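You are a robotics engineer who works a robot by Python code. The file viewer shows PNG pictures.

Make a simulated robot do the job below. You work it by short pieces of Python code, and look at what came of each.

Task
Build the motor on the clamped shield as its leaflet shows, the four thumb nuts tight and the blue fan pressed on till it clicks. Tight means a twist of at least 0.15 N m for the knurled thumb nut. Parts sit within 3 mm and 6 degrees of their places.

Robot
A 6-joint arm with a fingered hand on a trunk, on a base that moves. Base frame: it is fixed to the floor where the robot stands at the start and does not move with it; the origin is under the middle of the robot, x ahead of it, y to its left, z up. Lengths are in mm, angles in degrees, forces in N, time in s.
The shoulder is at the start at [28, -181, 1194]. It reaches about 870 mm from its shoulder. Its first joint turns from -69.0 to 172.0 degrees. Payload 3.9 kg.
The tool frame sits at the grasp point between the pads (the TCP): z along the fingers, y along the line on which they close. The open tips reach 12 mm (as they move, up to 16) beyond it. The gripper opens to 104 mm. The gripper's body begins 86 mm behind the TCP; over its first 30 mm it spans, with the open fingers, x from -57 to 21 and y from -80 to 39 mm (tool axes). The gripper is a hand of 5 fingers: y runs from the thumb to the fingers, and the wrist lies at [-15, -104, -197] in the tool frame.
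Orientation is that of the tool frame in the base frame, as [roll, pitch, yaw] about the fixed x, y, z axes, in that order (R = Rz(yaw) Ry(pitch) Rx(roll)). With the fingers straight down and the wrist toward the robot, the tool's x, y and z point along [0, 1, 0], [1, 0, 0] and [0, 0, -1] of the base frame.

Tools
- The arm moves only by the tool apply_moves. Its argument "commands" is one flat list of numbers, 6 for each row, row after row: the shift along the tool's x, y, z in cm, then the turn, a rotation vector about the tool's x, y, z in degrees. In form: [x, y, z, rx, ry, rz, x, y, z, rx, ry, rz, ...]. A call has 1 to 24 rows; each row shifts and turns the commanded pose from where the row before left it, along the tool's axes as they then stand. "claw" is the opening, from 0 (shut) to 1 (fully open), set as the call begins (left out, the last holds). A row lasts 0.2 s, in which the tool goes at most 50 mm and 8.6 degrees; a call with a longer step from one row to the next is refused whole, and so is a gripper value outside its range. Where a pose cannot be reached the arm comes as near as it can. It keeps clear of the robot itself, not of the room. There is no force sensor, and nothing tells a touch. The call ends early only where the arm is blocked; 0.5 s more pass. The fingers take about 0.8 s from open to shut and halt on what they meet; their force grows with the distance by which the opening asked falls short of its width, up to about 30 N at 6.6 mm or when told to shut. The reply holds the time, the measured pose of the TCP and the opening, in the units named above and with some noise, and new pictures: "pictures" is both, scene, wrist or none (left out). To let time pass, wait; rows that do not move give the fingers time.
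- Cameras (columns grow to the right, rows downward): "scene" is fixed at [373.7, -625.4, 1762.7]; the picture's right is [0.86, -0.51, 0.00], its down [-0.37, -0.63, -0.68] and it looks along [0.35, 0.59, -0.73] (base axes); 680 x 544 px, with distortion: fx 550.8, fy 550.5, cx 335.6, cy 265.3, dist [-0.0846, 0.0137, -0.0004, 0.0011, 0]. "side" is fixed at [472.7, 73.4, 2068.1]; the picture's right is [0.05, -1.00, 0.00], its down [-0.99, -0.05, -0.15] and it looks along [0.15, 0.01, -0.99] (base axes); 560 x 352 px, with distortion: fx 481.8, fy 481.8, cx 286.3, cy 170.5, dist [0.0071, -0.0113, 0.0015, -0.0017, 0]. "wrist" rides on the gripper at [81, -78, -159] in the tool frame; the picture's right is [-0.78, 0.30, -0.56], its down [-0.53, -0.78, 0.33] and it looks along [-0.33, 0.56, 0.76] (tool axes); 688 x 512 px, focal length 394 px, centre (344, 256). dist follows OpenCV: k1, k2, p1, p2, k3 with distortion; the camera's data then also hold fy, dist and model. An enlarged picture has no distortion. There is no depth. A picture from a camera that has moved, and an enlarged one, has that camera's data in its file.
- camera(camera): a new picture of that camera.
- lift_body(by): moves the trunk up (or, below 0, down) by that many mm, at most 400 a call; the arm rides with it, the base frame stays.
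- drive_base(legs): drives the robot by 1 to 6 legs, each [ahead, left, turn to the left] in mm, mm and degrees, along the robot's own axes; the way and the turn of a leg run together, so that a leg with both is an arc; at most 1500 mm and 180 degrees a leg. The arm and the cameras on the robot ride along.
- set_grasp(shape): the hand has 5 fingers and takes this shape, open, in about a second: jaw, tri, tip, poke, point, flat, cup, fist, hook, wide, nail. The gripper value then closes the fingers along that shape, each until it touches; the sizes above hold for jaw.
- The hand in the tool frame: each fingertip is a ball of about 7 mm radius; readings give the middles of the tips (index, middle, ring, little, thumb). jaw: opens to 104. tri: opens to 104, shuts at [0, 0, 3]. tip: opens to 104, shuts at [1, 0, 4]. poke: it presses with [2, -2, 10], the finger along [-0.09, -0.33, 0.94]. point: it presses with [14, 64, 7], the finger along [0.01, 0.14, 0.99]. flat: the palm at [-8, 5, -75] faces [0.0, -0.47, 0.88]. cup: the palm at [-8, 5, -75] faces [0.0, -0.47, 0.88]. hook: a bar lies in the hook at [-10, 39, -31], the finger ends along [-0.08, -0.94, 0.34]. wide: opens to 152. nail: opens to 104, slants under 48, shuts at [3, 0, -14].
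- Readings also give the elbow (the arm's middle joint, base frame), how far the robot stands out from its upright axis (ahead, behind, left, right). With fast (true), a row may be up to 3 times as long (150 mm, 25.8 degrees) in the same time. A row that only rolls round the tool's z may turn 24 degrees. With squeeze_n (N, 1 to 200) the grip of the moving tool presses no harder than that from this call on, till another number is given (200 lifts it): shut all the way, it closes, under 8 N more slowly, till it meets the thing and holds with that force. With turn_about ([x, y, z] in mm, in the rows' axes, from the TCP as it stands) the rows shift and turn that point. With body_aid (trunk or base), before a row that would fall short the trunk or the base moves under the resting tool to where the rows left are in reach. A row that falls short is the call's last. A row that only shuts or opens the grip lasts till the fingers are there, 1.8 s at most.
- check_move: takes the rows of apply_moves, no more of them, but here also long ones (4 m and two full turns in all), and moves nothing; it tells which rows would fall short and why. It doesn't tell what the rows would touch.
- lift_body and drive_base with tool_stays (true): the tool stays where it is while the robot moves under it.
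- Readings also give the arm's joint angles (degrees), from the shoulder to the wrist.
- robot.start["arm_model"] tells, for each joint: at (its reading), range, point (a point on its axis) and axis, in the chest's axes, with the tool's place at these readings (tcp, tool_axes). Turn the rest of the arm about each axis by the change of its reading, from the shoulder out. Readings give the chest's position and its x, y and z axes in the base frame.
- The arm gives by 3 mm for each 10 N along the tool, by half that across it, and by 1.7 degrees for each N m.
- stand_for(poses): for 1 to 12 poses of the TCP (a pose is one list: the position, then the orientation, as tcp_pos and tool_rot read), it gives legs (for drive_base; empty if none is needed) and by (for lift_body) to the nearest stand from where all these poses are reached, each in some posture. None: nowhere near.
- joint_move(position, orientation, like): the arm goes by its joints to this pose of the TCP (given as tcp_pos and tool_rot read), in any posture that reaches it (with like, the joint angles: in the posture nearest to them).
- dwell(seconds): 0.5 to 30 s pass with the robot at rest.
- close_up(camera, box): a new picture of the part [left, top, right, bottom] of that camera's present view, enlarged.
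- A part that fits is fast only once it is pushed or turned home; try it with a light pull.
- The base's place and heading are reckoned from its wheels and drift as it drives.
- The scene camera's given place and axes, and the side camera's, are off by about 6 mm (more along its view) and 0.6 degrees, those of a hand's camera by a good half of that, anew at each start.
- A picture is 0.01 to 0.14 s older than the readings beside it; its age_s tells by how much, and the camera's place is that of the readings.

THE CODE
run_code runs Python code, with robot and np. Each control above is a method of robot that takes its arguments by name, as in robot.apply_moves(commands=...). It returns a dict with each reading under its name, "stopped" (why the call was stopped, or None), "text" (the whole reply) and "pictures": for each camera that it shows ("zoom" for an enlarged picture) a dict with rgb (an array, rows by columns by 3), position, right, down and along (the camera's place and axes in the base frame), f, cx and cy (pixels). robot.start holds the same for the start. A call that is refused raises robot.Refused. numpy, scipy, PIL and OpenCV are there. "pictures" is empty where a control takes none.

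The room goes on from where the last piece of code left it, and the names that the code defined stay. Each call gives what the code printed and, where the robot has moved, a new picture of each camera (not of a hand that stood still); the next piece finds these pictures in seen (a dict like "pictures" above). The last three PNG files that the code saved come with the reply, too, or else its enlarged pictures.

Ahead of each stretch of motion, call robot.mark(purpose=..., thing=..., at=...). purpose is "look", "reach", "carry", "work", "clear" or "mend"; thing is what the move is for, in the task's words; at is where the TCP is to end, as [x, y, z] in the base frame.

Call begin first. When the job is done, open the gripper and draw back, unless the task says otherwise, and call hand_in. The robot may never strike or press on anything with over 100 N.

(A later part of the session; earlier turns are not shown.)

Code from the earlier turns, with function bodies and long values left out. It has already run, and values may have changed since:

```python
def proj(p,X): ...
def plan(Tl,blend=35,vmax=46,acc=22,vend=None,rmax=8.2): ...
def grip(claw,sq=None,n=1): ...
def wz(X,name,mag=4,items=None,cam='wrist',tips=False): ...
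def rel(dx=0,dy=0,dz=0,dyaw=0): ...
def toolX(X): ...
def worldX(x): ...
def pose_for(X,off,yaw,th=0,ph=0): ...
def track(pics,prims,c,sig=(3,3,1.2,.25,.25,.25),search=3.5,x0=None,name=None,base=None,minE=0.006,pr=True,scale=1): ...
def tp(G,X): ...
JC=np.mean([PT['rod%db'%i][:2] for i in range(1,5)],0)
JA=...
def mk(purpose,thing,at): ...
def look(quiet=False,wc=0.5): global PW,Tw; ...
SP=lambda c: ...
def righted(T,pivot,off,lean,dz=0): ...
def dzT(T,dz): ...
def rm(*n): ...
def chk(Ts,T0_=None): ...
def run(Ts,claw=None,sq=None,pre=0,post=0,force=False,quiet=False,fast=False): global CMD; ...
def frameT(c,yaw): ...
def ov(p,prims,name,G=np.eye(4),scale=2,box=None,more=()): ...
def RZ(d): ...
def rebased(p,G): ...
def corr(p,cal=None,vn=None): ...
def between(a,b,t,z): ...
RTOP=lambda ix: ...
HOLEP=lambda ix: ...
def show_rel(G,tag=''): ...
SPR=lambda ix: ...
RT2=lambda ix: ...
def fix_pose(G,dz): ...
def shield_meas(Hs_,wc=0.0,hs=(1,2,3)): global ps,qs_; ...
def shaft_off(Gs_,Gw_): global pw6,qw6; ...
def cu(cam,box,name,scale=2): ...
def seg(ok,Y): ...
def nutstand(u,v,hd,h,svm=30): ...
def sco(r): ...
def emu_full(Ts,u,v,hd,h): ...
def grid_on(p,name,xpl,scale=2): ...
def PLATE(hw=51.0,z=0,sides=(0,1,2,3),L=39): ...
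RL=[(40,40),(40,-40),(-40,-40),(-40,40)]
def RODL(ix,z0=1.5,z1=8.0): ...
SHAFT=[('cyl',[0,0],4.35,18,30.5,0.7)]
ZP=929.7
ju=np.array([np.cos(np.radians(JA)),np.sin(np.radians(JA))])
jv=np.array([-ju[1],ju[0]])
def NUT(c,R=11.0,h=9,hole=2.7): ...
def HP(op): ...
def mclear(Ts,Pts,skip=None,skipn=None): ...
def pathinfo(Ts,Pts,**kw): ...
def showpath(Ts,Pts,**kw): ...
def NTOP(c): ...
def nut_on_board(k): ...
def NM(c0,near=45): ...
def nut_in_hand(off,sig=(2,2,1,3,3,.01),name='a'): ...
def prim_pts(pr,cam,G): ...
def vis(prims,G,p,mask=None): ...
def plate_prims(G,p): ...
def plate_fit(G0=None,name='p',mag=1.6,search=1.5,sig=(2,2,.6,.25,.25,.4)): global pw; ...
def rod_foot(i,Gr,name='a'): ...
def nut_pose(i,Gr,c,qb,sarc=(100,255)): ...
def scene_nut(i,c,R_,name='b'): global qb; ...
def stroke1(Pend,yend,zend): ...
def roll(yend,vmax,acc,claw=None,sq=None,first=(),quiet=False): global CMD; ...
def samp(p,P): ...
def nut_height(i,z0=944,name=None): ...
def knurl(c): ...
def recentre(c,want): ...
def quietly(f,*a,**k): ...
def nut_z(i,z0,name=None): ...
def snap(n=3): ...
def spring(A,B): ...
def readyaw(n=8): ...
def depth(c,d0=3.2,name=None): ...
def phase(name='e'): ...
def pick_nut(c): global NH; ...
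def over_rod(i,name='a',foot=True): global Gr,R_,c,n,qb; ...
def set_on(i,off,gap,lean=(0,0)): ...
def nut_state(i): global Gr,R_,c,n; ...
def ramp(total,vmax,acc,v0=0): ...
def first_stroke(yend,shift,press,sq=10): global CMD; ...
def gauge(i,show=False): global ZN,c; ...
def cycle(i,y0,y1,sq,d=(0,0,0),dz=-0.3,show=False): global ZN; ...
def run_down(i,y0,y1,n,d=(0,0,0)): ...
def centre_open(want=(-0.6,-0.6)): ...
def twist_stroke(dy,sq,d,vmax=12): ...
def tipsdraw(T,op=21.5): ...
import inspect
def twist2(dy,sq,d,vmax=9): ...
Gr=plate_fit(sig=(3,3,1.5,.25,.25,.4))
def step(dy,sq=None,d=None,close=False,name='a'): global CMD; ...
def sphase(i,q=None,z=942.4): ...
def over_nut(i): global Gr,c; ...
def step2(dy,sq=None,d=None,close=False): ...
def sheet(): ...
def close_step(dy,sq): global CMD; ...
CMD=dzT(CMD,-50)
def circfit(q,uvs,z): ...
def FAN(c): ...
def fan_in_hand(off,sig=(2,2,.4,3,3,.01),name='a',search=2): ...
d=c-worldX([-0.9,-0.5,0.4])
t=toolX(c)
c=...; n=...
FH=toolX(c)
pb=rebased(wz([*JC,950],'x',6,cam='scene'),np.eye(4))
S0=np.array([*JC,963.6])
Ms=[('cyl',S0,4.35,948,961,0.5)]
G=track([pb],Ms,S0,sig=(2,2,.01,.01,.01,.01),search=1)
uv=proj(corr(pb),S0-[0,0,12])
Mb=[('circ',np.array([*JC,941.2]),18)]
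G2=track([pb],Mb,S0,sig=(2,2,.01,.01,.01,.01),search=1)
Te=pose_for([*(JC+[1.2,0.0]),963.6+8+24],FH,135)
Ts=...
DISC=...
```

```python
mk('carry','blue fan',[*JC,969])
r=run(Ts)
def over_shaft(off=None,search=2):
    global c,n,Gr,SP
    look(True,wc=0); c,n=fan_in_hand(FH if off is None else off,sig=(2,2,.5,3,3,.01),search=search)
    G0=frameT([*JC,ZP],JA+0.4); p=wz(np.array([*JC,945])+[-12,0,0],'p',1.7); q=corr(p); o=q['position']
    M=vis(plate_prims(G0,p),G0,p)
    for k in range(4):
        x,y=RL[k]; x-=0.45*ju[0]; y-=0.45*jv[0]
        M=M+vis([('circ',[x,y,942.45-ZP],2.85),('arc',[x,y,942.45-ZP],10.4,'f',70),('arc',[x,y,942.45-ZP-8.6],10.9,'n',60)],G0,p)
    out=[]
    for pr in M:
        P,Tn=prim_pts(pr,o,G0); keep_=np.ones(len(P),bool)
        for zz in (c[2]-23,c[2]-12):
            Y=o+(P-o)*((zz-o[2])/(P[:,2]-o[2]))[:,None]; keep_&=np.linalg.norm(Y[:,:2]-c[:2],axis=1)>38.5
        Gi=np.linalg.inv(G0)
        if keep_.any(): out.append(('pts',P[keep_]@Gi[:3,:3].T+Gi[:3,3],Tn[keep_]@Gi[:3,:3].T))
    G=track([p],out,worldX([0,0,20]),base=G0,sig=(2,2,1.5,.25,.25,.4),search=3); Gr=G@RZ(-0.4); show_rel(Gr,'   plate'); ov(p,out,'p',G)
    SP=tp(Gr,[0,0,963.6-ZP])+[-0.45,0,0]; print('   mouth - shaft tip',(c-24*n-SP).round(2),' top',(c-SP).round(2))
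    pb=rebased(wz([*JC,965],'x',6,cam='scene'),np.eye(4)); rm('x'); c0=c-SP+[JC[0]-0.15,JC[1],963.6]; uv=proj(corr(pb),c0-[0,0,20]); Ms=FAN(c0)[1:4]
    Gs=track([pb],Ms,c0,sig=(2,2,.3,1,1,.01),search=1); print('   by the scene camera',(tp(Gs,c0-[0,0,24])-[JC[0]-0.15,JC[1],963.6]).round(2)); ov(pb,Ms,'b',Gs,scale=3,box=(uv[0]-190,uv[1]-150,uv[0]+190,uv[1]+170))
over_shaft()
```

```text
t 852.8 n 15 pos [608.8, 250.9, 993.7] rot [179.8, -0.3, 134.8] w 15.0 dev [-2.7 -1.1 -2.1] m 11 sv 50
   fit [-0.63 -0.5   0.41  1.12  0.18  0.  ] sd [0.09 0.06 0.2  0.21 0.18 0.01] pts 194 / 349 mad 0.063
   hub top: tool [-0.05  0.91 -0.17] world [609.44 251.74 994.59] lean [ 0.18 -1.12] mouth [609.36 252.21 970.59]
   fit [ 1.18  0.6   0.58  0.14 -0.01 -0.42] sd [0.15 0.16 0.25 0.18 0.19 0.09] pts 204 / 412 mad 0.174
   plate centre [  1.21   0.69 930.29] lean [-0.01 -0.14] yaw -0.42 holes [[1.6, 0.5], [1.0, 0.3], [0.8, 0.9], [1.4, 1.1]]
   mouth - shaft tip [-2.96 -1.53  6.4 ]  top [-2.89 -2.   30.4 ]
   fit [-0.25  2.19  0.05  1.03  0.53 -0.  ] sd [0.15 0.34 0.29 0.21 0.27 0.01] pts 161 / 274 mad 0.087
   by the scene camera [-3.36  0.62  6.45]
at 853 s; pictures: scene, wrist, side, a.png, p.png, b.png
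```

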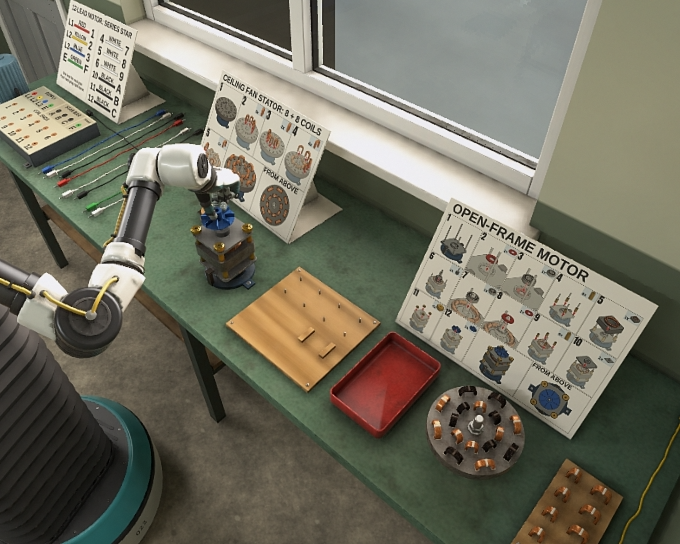

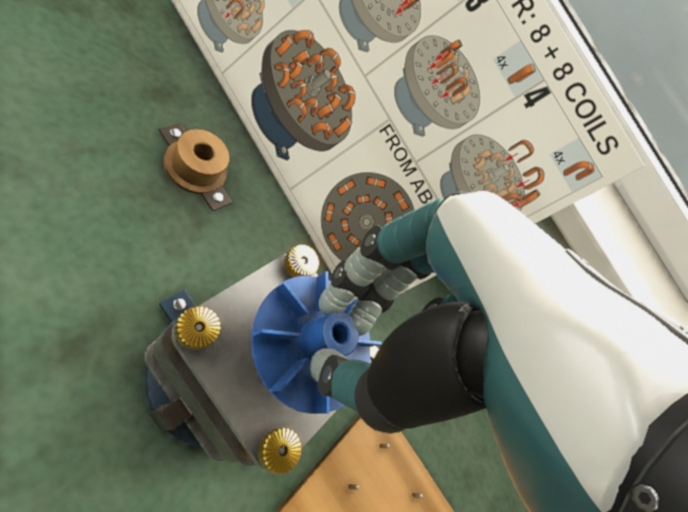

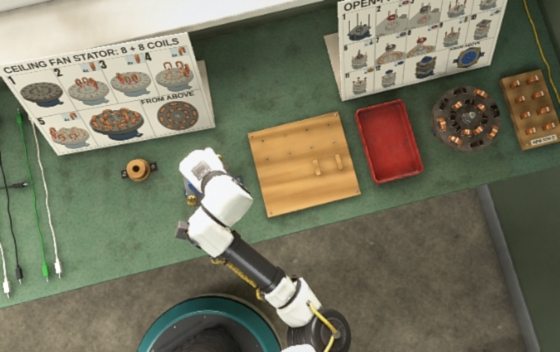

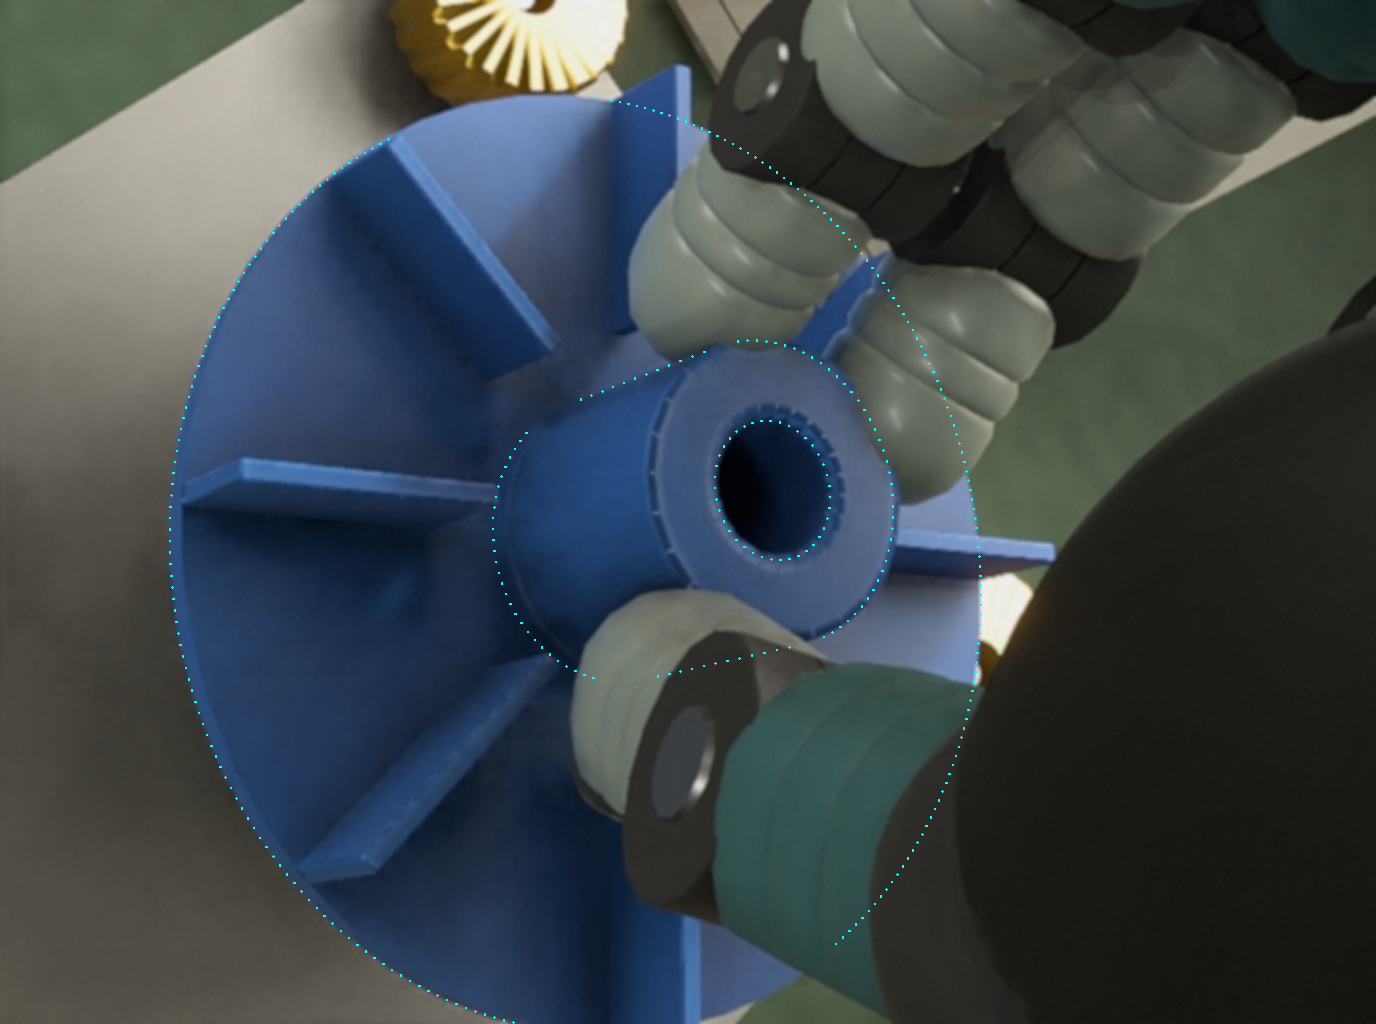

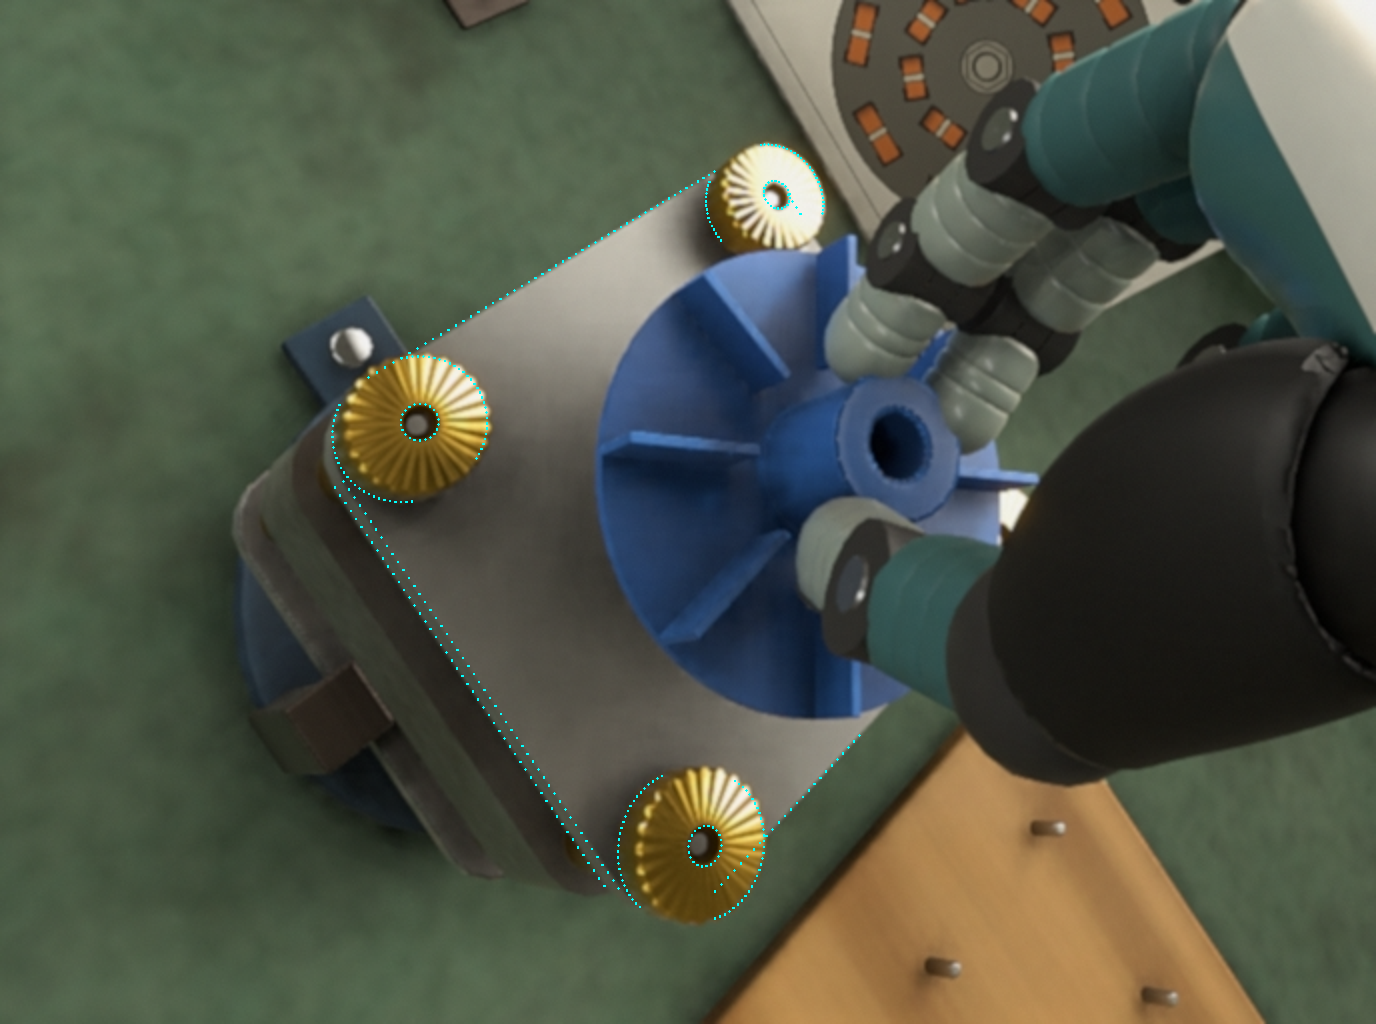

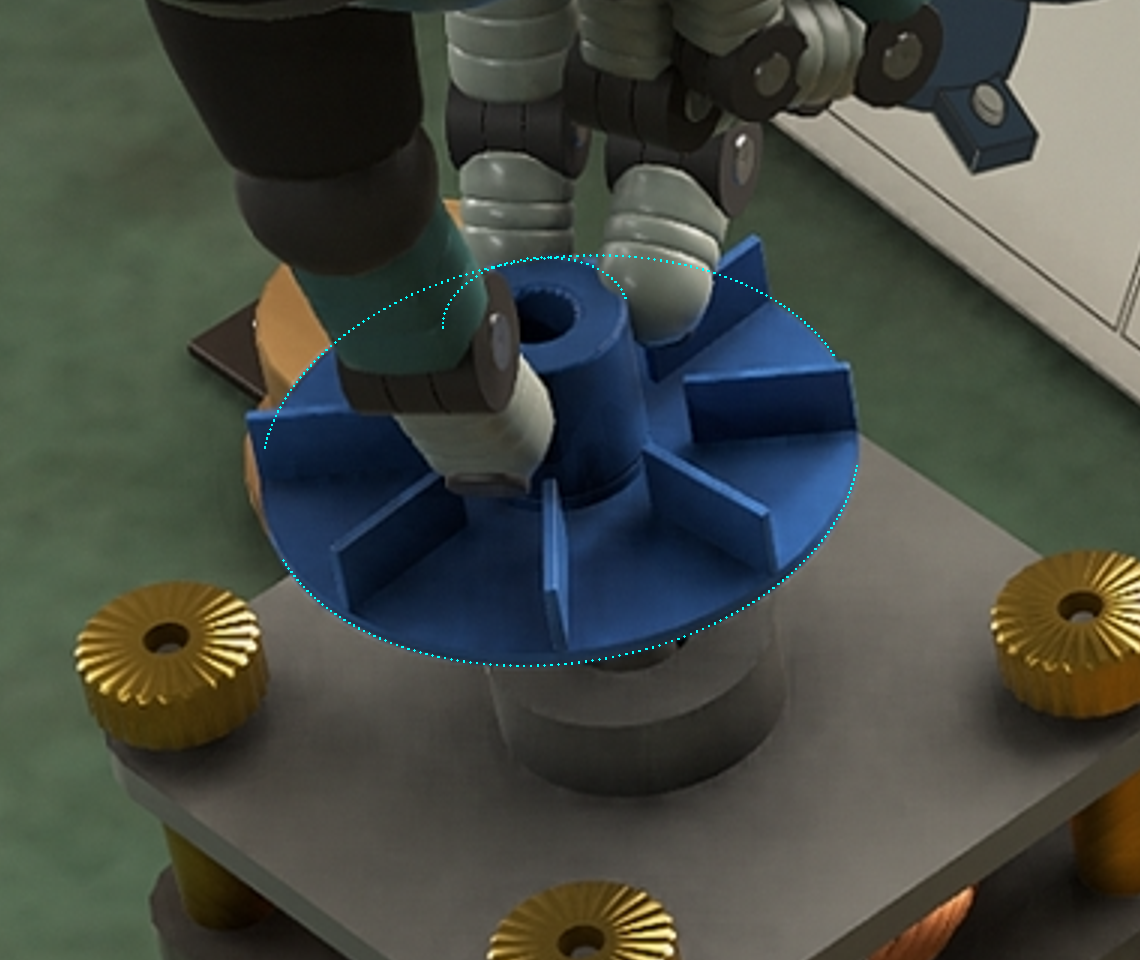

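```python
def tri_fan():
    """the fan's place from both cameras: wrist fixes y and the x-z line, scene fixes x and the y-z line"""
    global c,n,Gr,SP
    over_shaft(); w=c-24*n-SP; o=corr(PW)['position']; vw=(c-24*n-o); vw/=-vw[2]
    pb=rebased(wz([*JC,965],'x',6,cam='scene'),np.eye(4)); rm('x'); S_=np.array([JC[0]-0.15,JC[1],963.6]); c0=c-SP+S_
    Gs=track([pb],FAN(c0)[1:4],c0,sig=(2,2,.3,1,1,.01),search=1,pr=False); s_=tp(Gs,c0-[0,0,24])-S_; vs=(s_+S_-corr(pb)['position']); vs/=-vs[2]
    t=np.linalg.lstsq(np.c_[vw,-vs],s_-w,rcond=None)[0]; a,b=w+t[0]*vw,s_+t[1]*vs; print('   both:',a.round(2),b.round(2),'lean',np.degrees(n[:2]).round(1),np.degrees(Gs[:2,2]).round(1)); return (a+b)/2
T1=righted(CMD,c-[0,0,24],(-3.9,-1.45),np.radians([0.35,-1.05]),-4)
r=run(plan([CMD,T1],vmax=8,acc=5)); e=quietly(tri_fan)
```

```text
t 853.7 n 2 pos [613.5, 253.4, 989.8] rot [-179.9, 0.8, 134.6] w 16.1 dev [-1.7 -0.5 -2. ] m 35 sv 53
   hub top: tool [-0.24  1.18 -0.07] world [614.01 254.07 990.71] lean [0.26 0.45] mouth [613.9  253.88 966.71]
   plate centre [  1.15   0.93 930.38] lean [-0.06 -0.19] yaw -0.53 holes [[1.6, 0.7], [0.9, 0.5], [0.7, 1.2], [1.4, 1.4]]
   mouth - shaft tip [ 1.67 -0.06  2.44]  top [ 1.78  0.13 26.44]
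   by the scene camera [1.21 2.74 2.5 ]
   both: [0.22 0.02 4.74] [0.49 0.1  4.9 ] lean [0.3 0.4] [0.7 0.4]
at 854 s; pictures: scene, wrist, side, a.png, p.png, b.png
```

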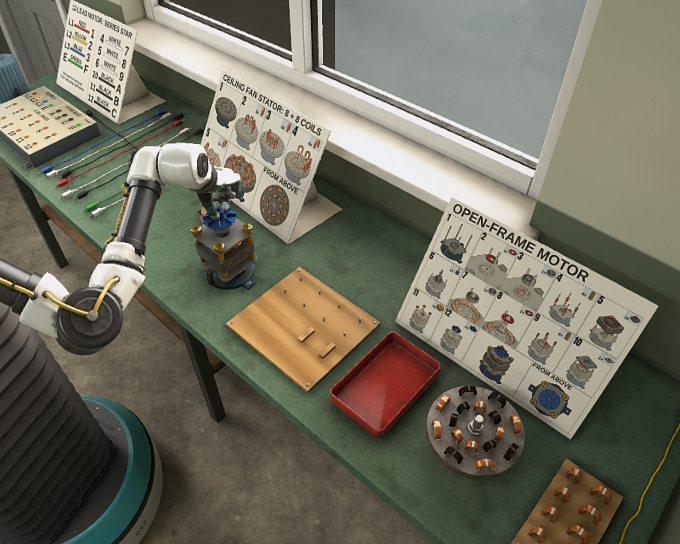

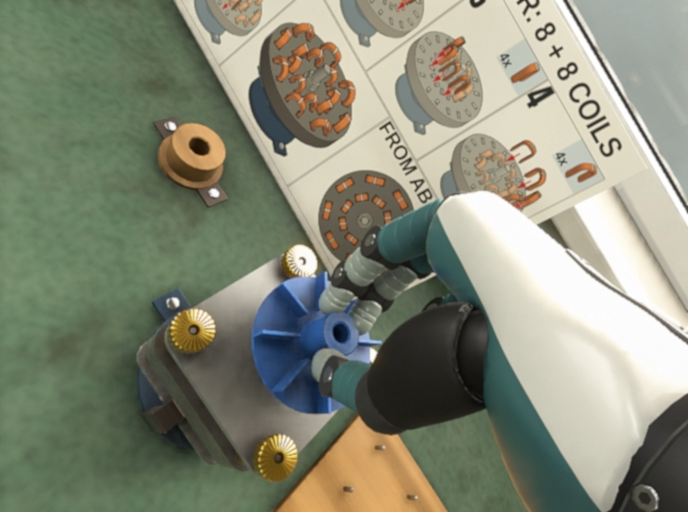

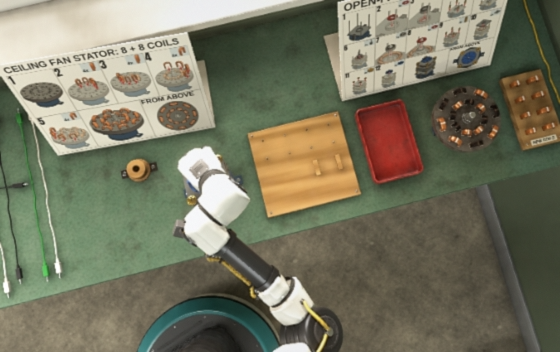

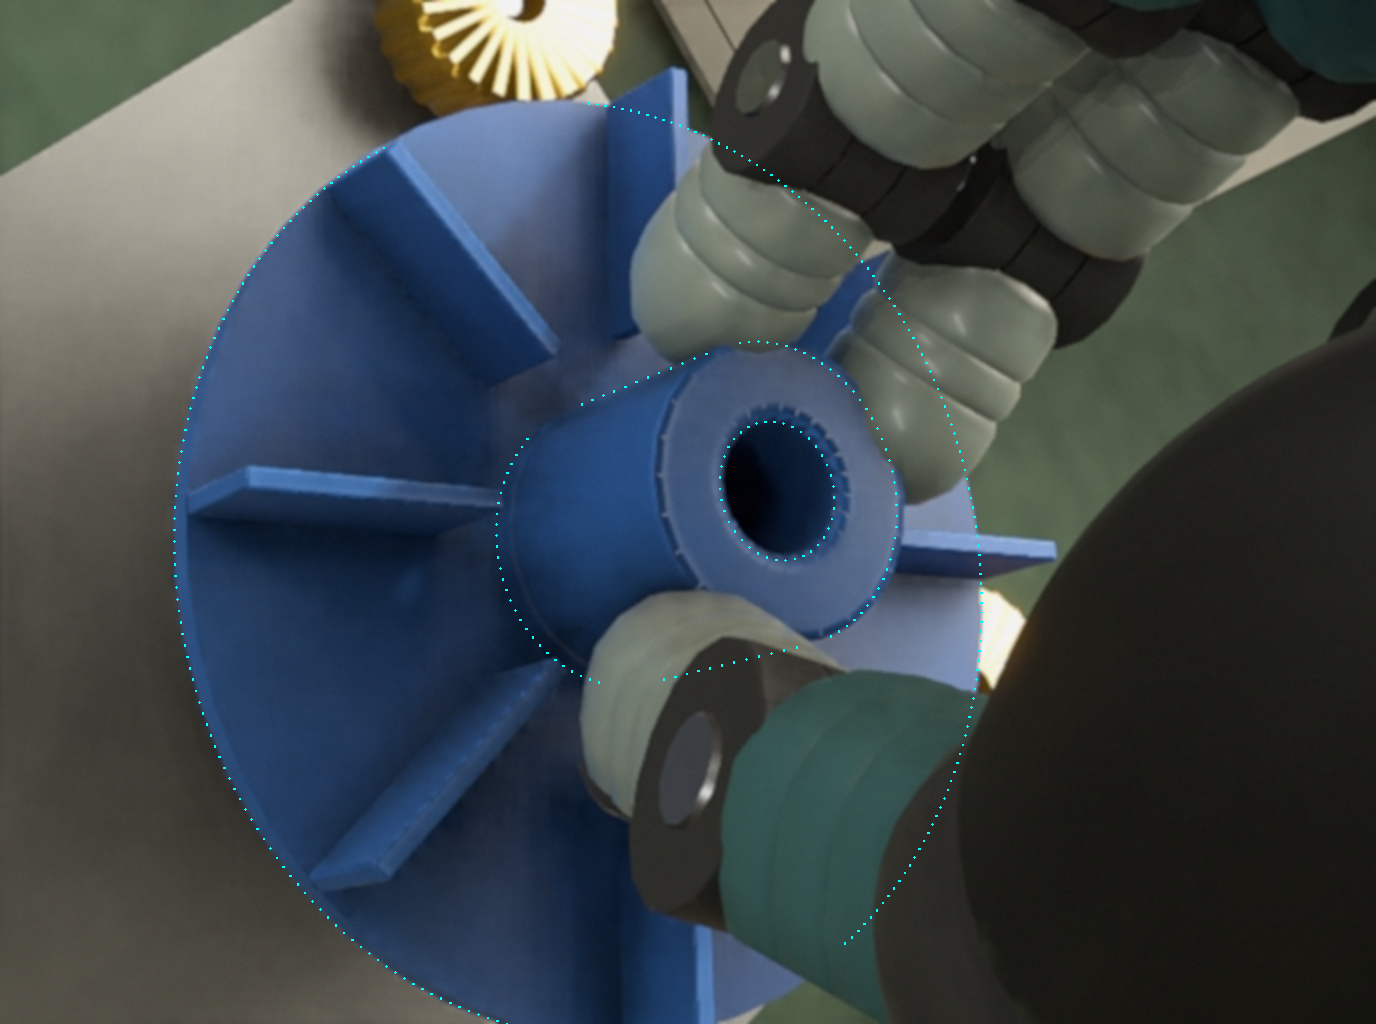

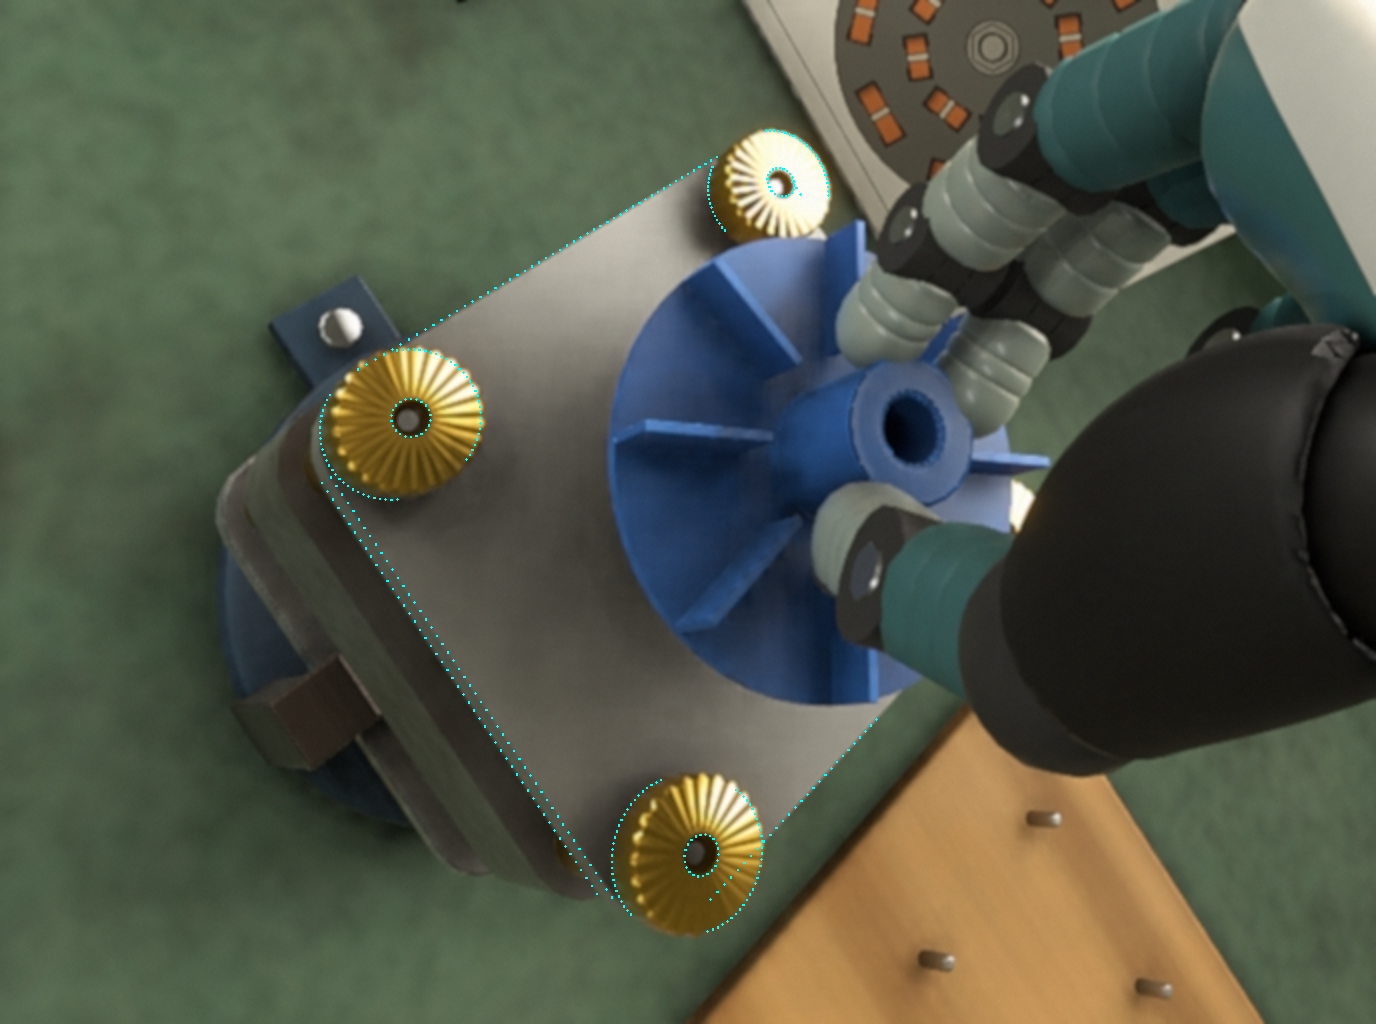

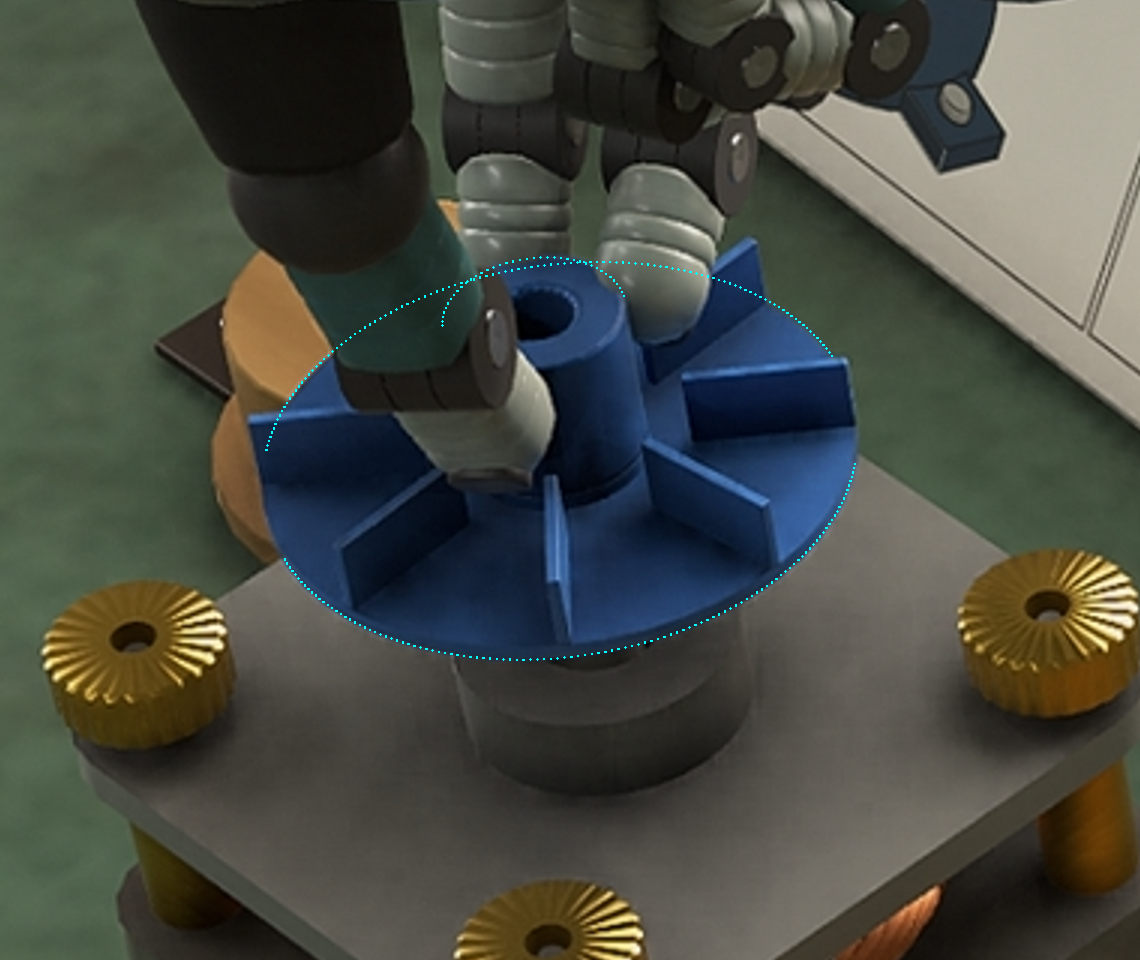

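```python
T1=rel(-0.4,0,0); r=run([dzT(T1,-x) for x in (2,4.2,6.4,8.8,11.5)]); e=quietly(tri_fan); rm('p')
```

```text
t 855.2 n 5 pos [612.2, 252.3, 978.9] rot [-179.9, 0.8, 134.6] w 16.0 dev [-2.6 -1.6 -1.4] m 36 sv 55
   hub top: tool [-0.23  1.13 -0.2 ] world [612.66 253.39 979.42] lean [0.33 0.52] mouth [612.53 253.17 955.42]
   plate centre [  0.8    0.71 930.17] lean [-0.01 -0.16] yaw -0.49 holes [[1.2, 0.5], [0.6, 0.3], [0.4, 1.0], [1.0, 1.2]]
   mouth - shaft tip [ 0.61 -0.58 -8.65]  top [ 0.75 -0.36 15.35]
   by the scene camera [ 0.81  1.88 -8.61]
   both: [-0.43 -0.52 -6.99] [ 0.17 -0.34 -6.61] lean [0.3 0.5] [ 1. -0.]
at 855 s; pictures: scene, wrist, side, a.png, b.png
```

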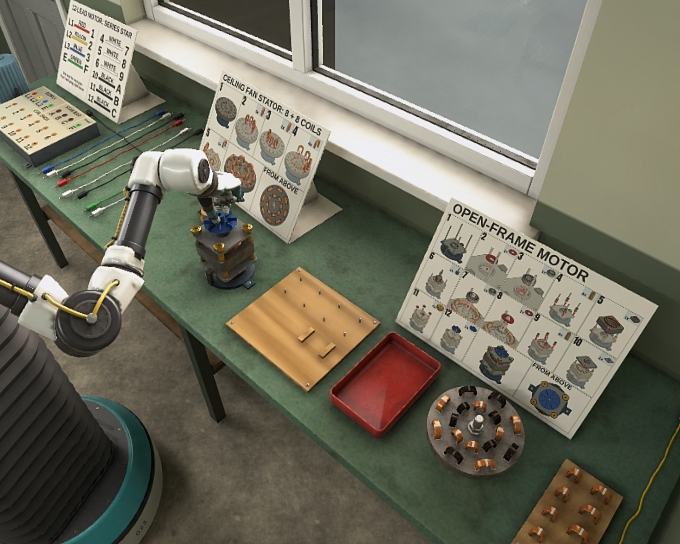

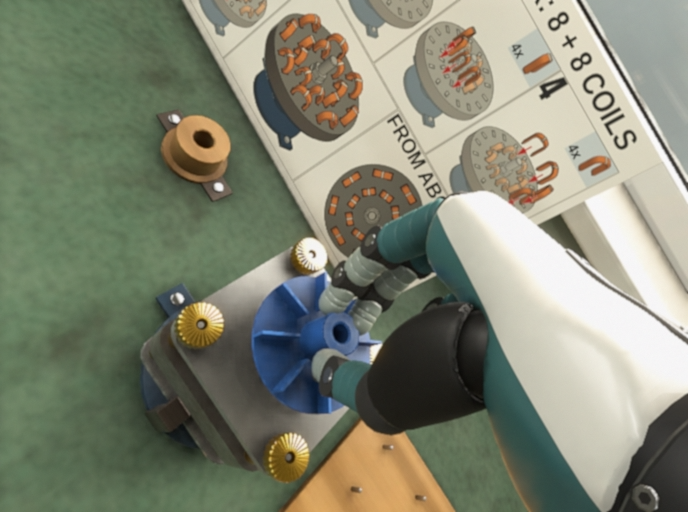

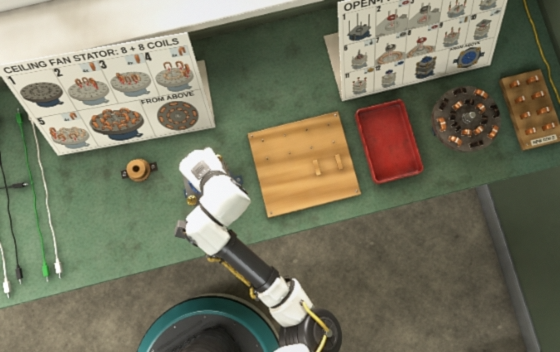

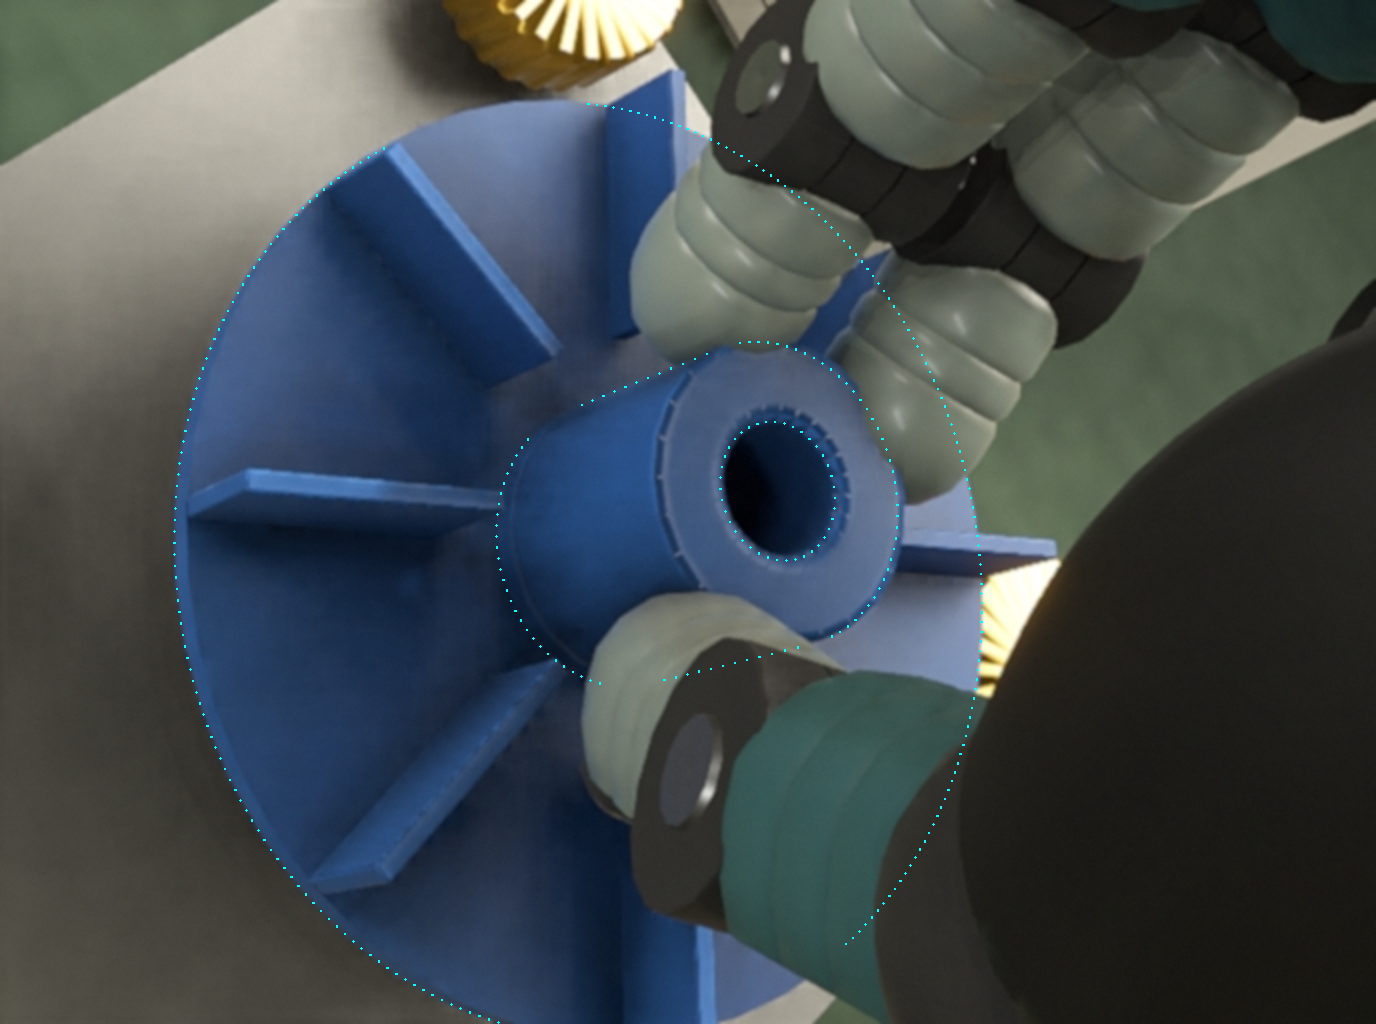

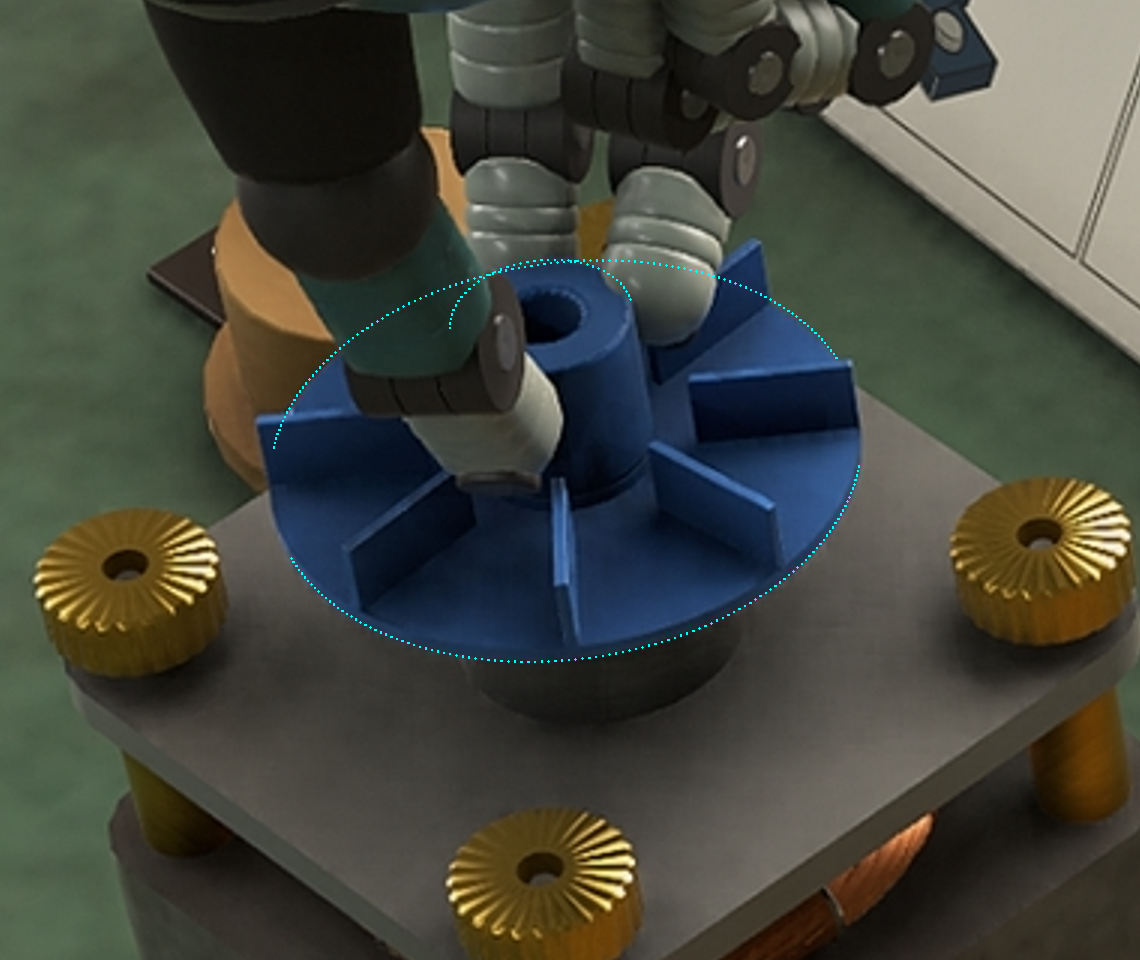

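```python
mk('work','blue fan',[*JC,967])
T1=rel(0.2,0.3,0); r=run([dzT(T1,-x) for x in (2.5,5.5,8.3,10.5,12)],sq=16); e=quietly(tri_fan); rm('p'); print(r['fingertips'])
```

```text
t 856.5 n 5 pos [612.2, 253.1, 967.3] rot [-180.0, 0.9, 134.6] w 13.6 dev [-2.8 -1.1 -1. ] m 37 sv 58
   hub top: tool [-0.06  0.59 -0.36] world [613.38 253.39 967.89] lean [-0.13  0.56] mouth [613.44 253.16 943.89]
   plate centre [  1.13   0.57 929.73] lean [-0.01 -0.13] yaw -0.49 holes [[1.6, 0.4], [0.9, 0.2], [0.7, 0.8], [1.4, 1.0]]
   mouth - shaft tip [  1.2   -0.47 -19.74]  top [ 1.14 -0.23  4.26]
   by the scene camera [  0.87   1.71 -19.69]
   both: [  0.08  -0.39 -17.96] [  0.31  -0.33 -17.83] lean [-0.1  0.6] [0.4 0.4]
[[7.7, 13.6, 4.3], [-8.7, 12.7, 4.3], [-24.7, -4.0, -65.6], [-36.7, -5.3, -70.3], [-0.8, -15.2, 3.4]]
at 857 s; pictures: scene, wrist, side, a.png, b.png
```

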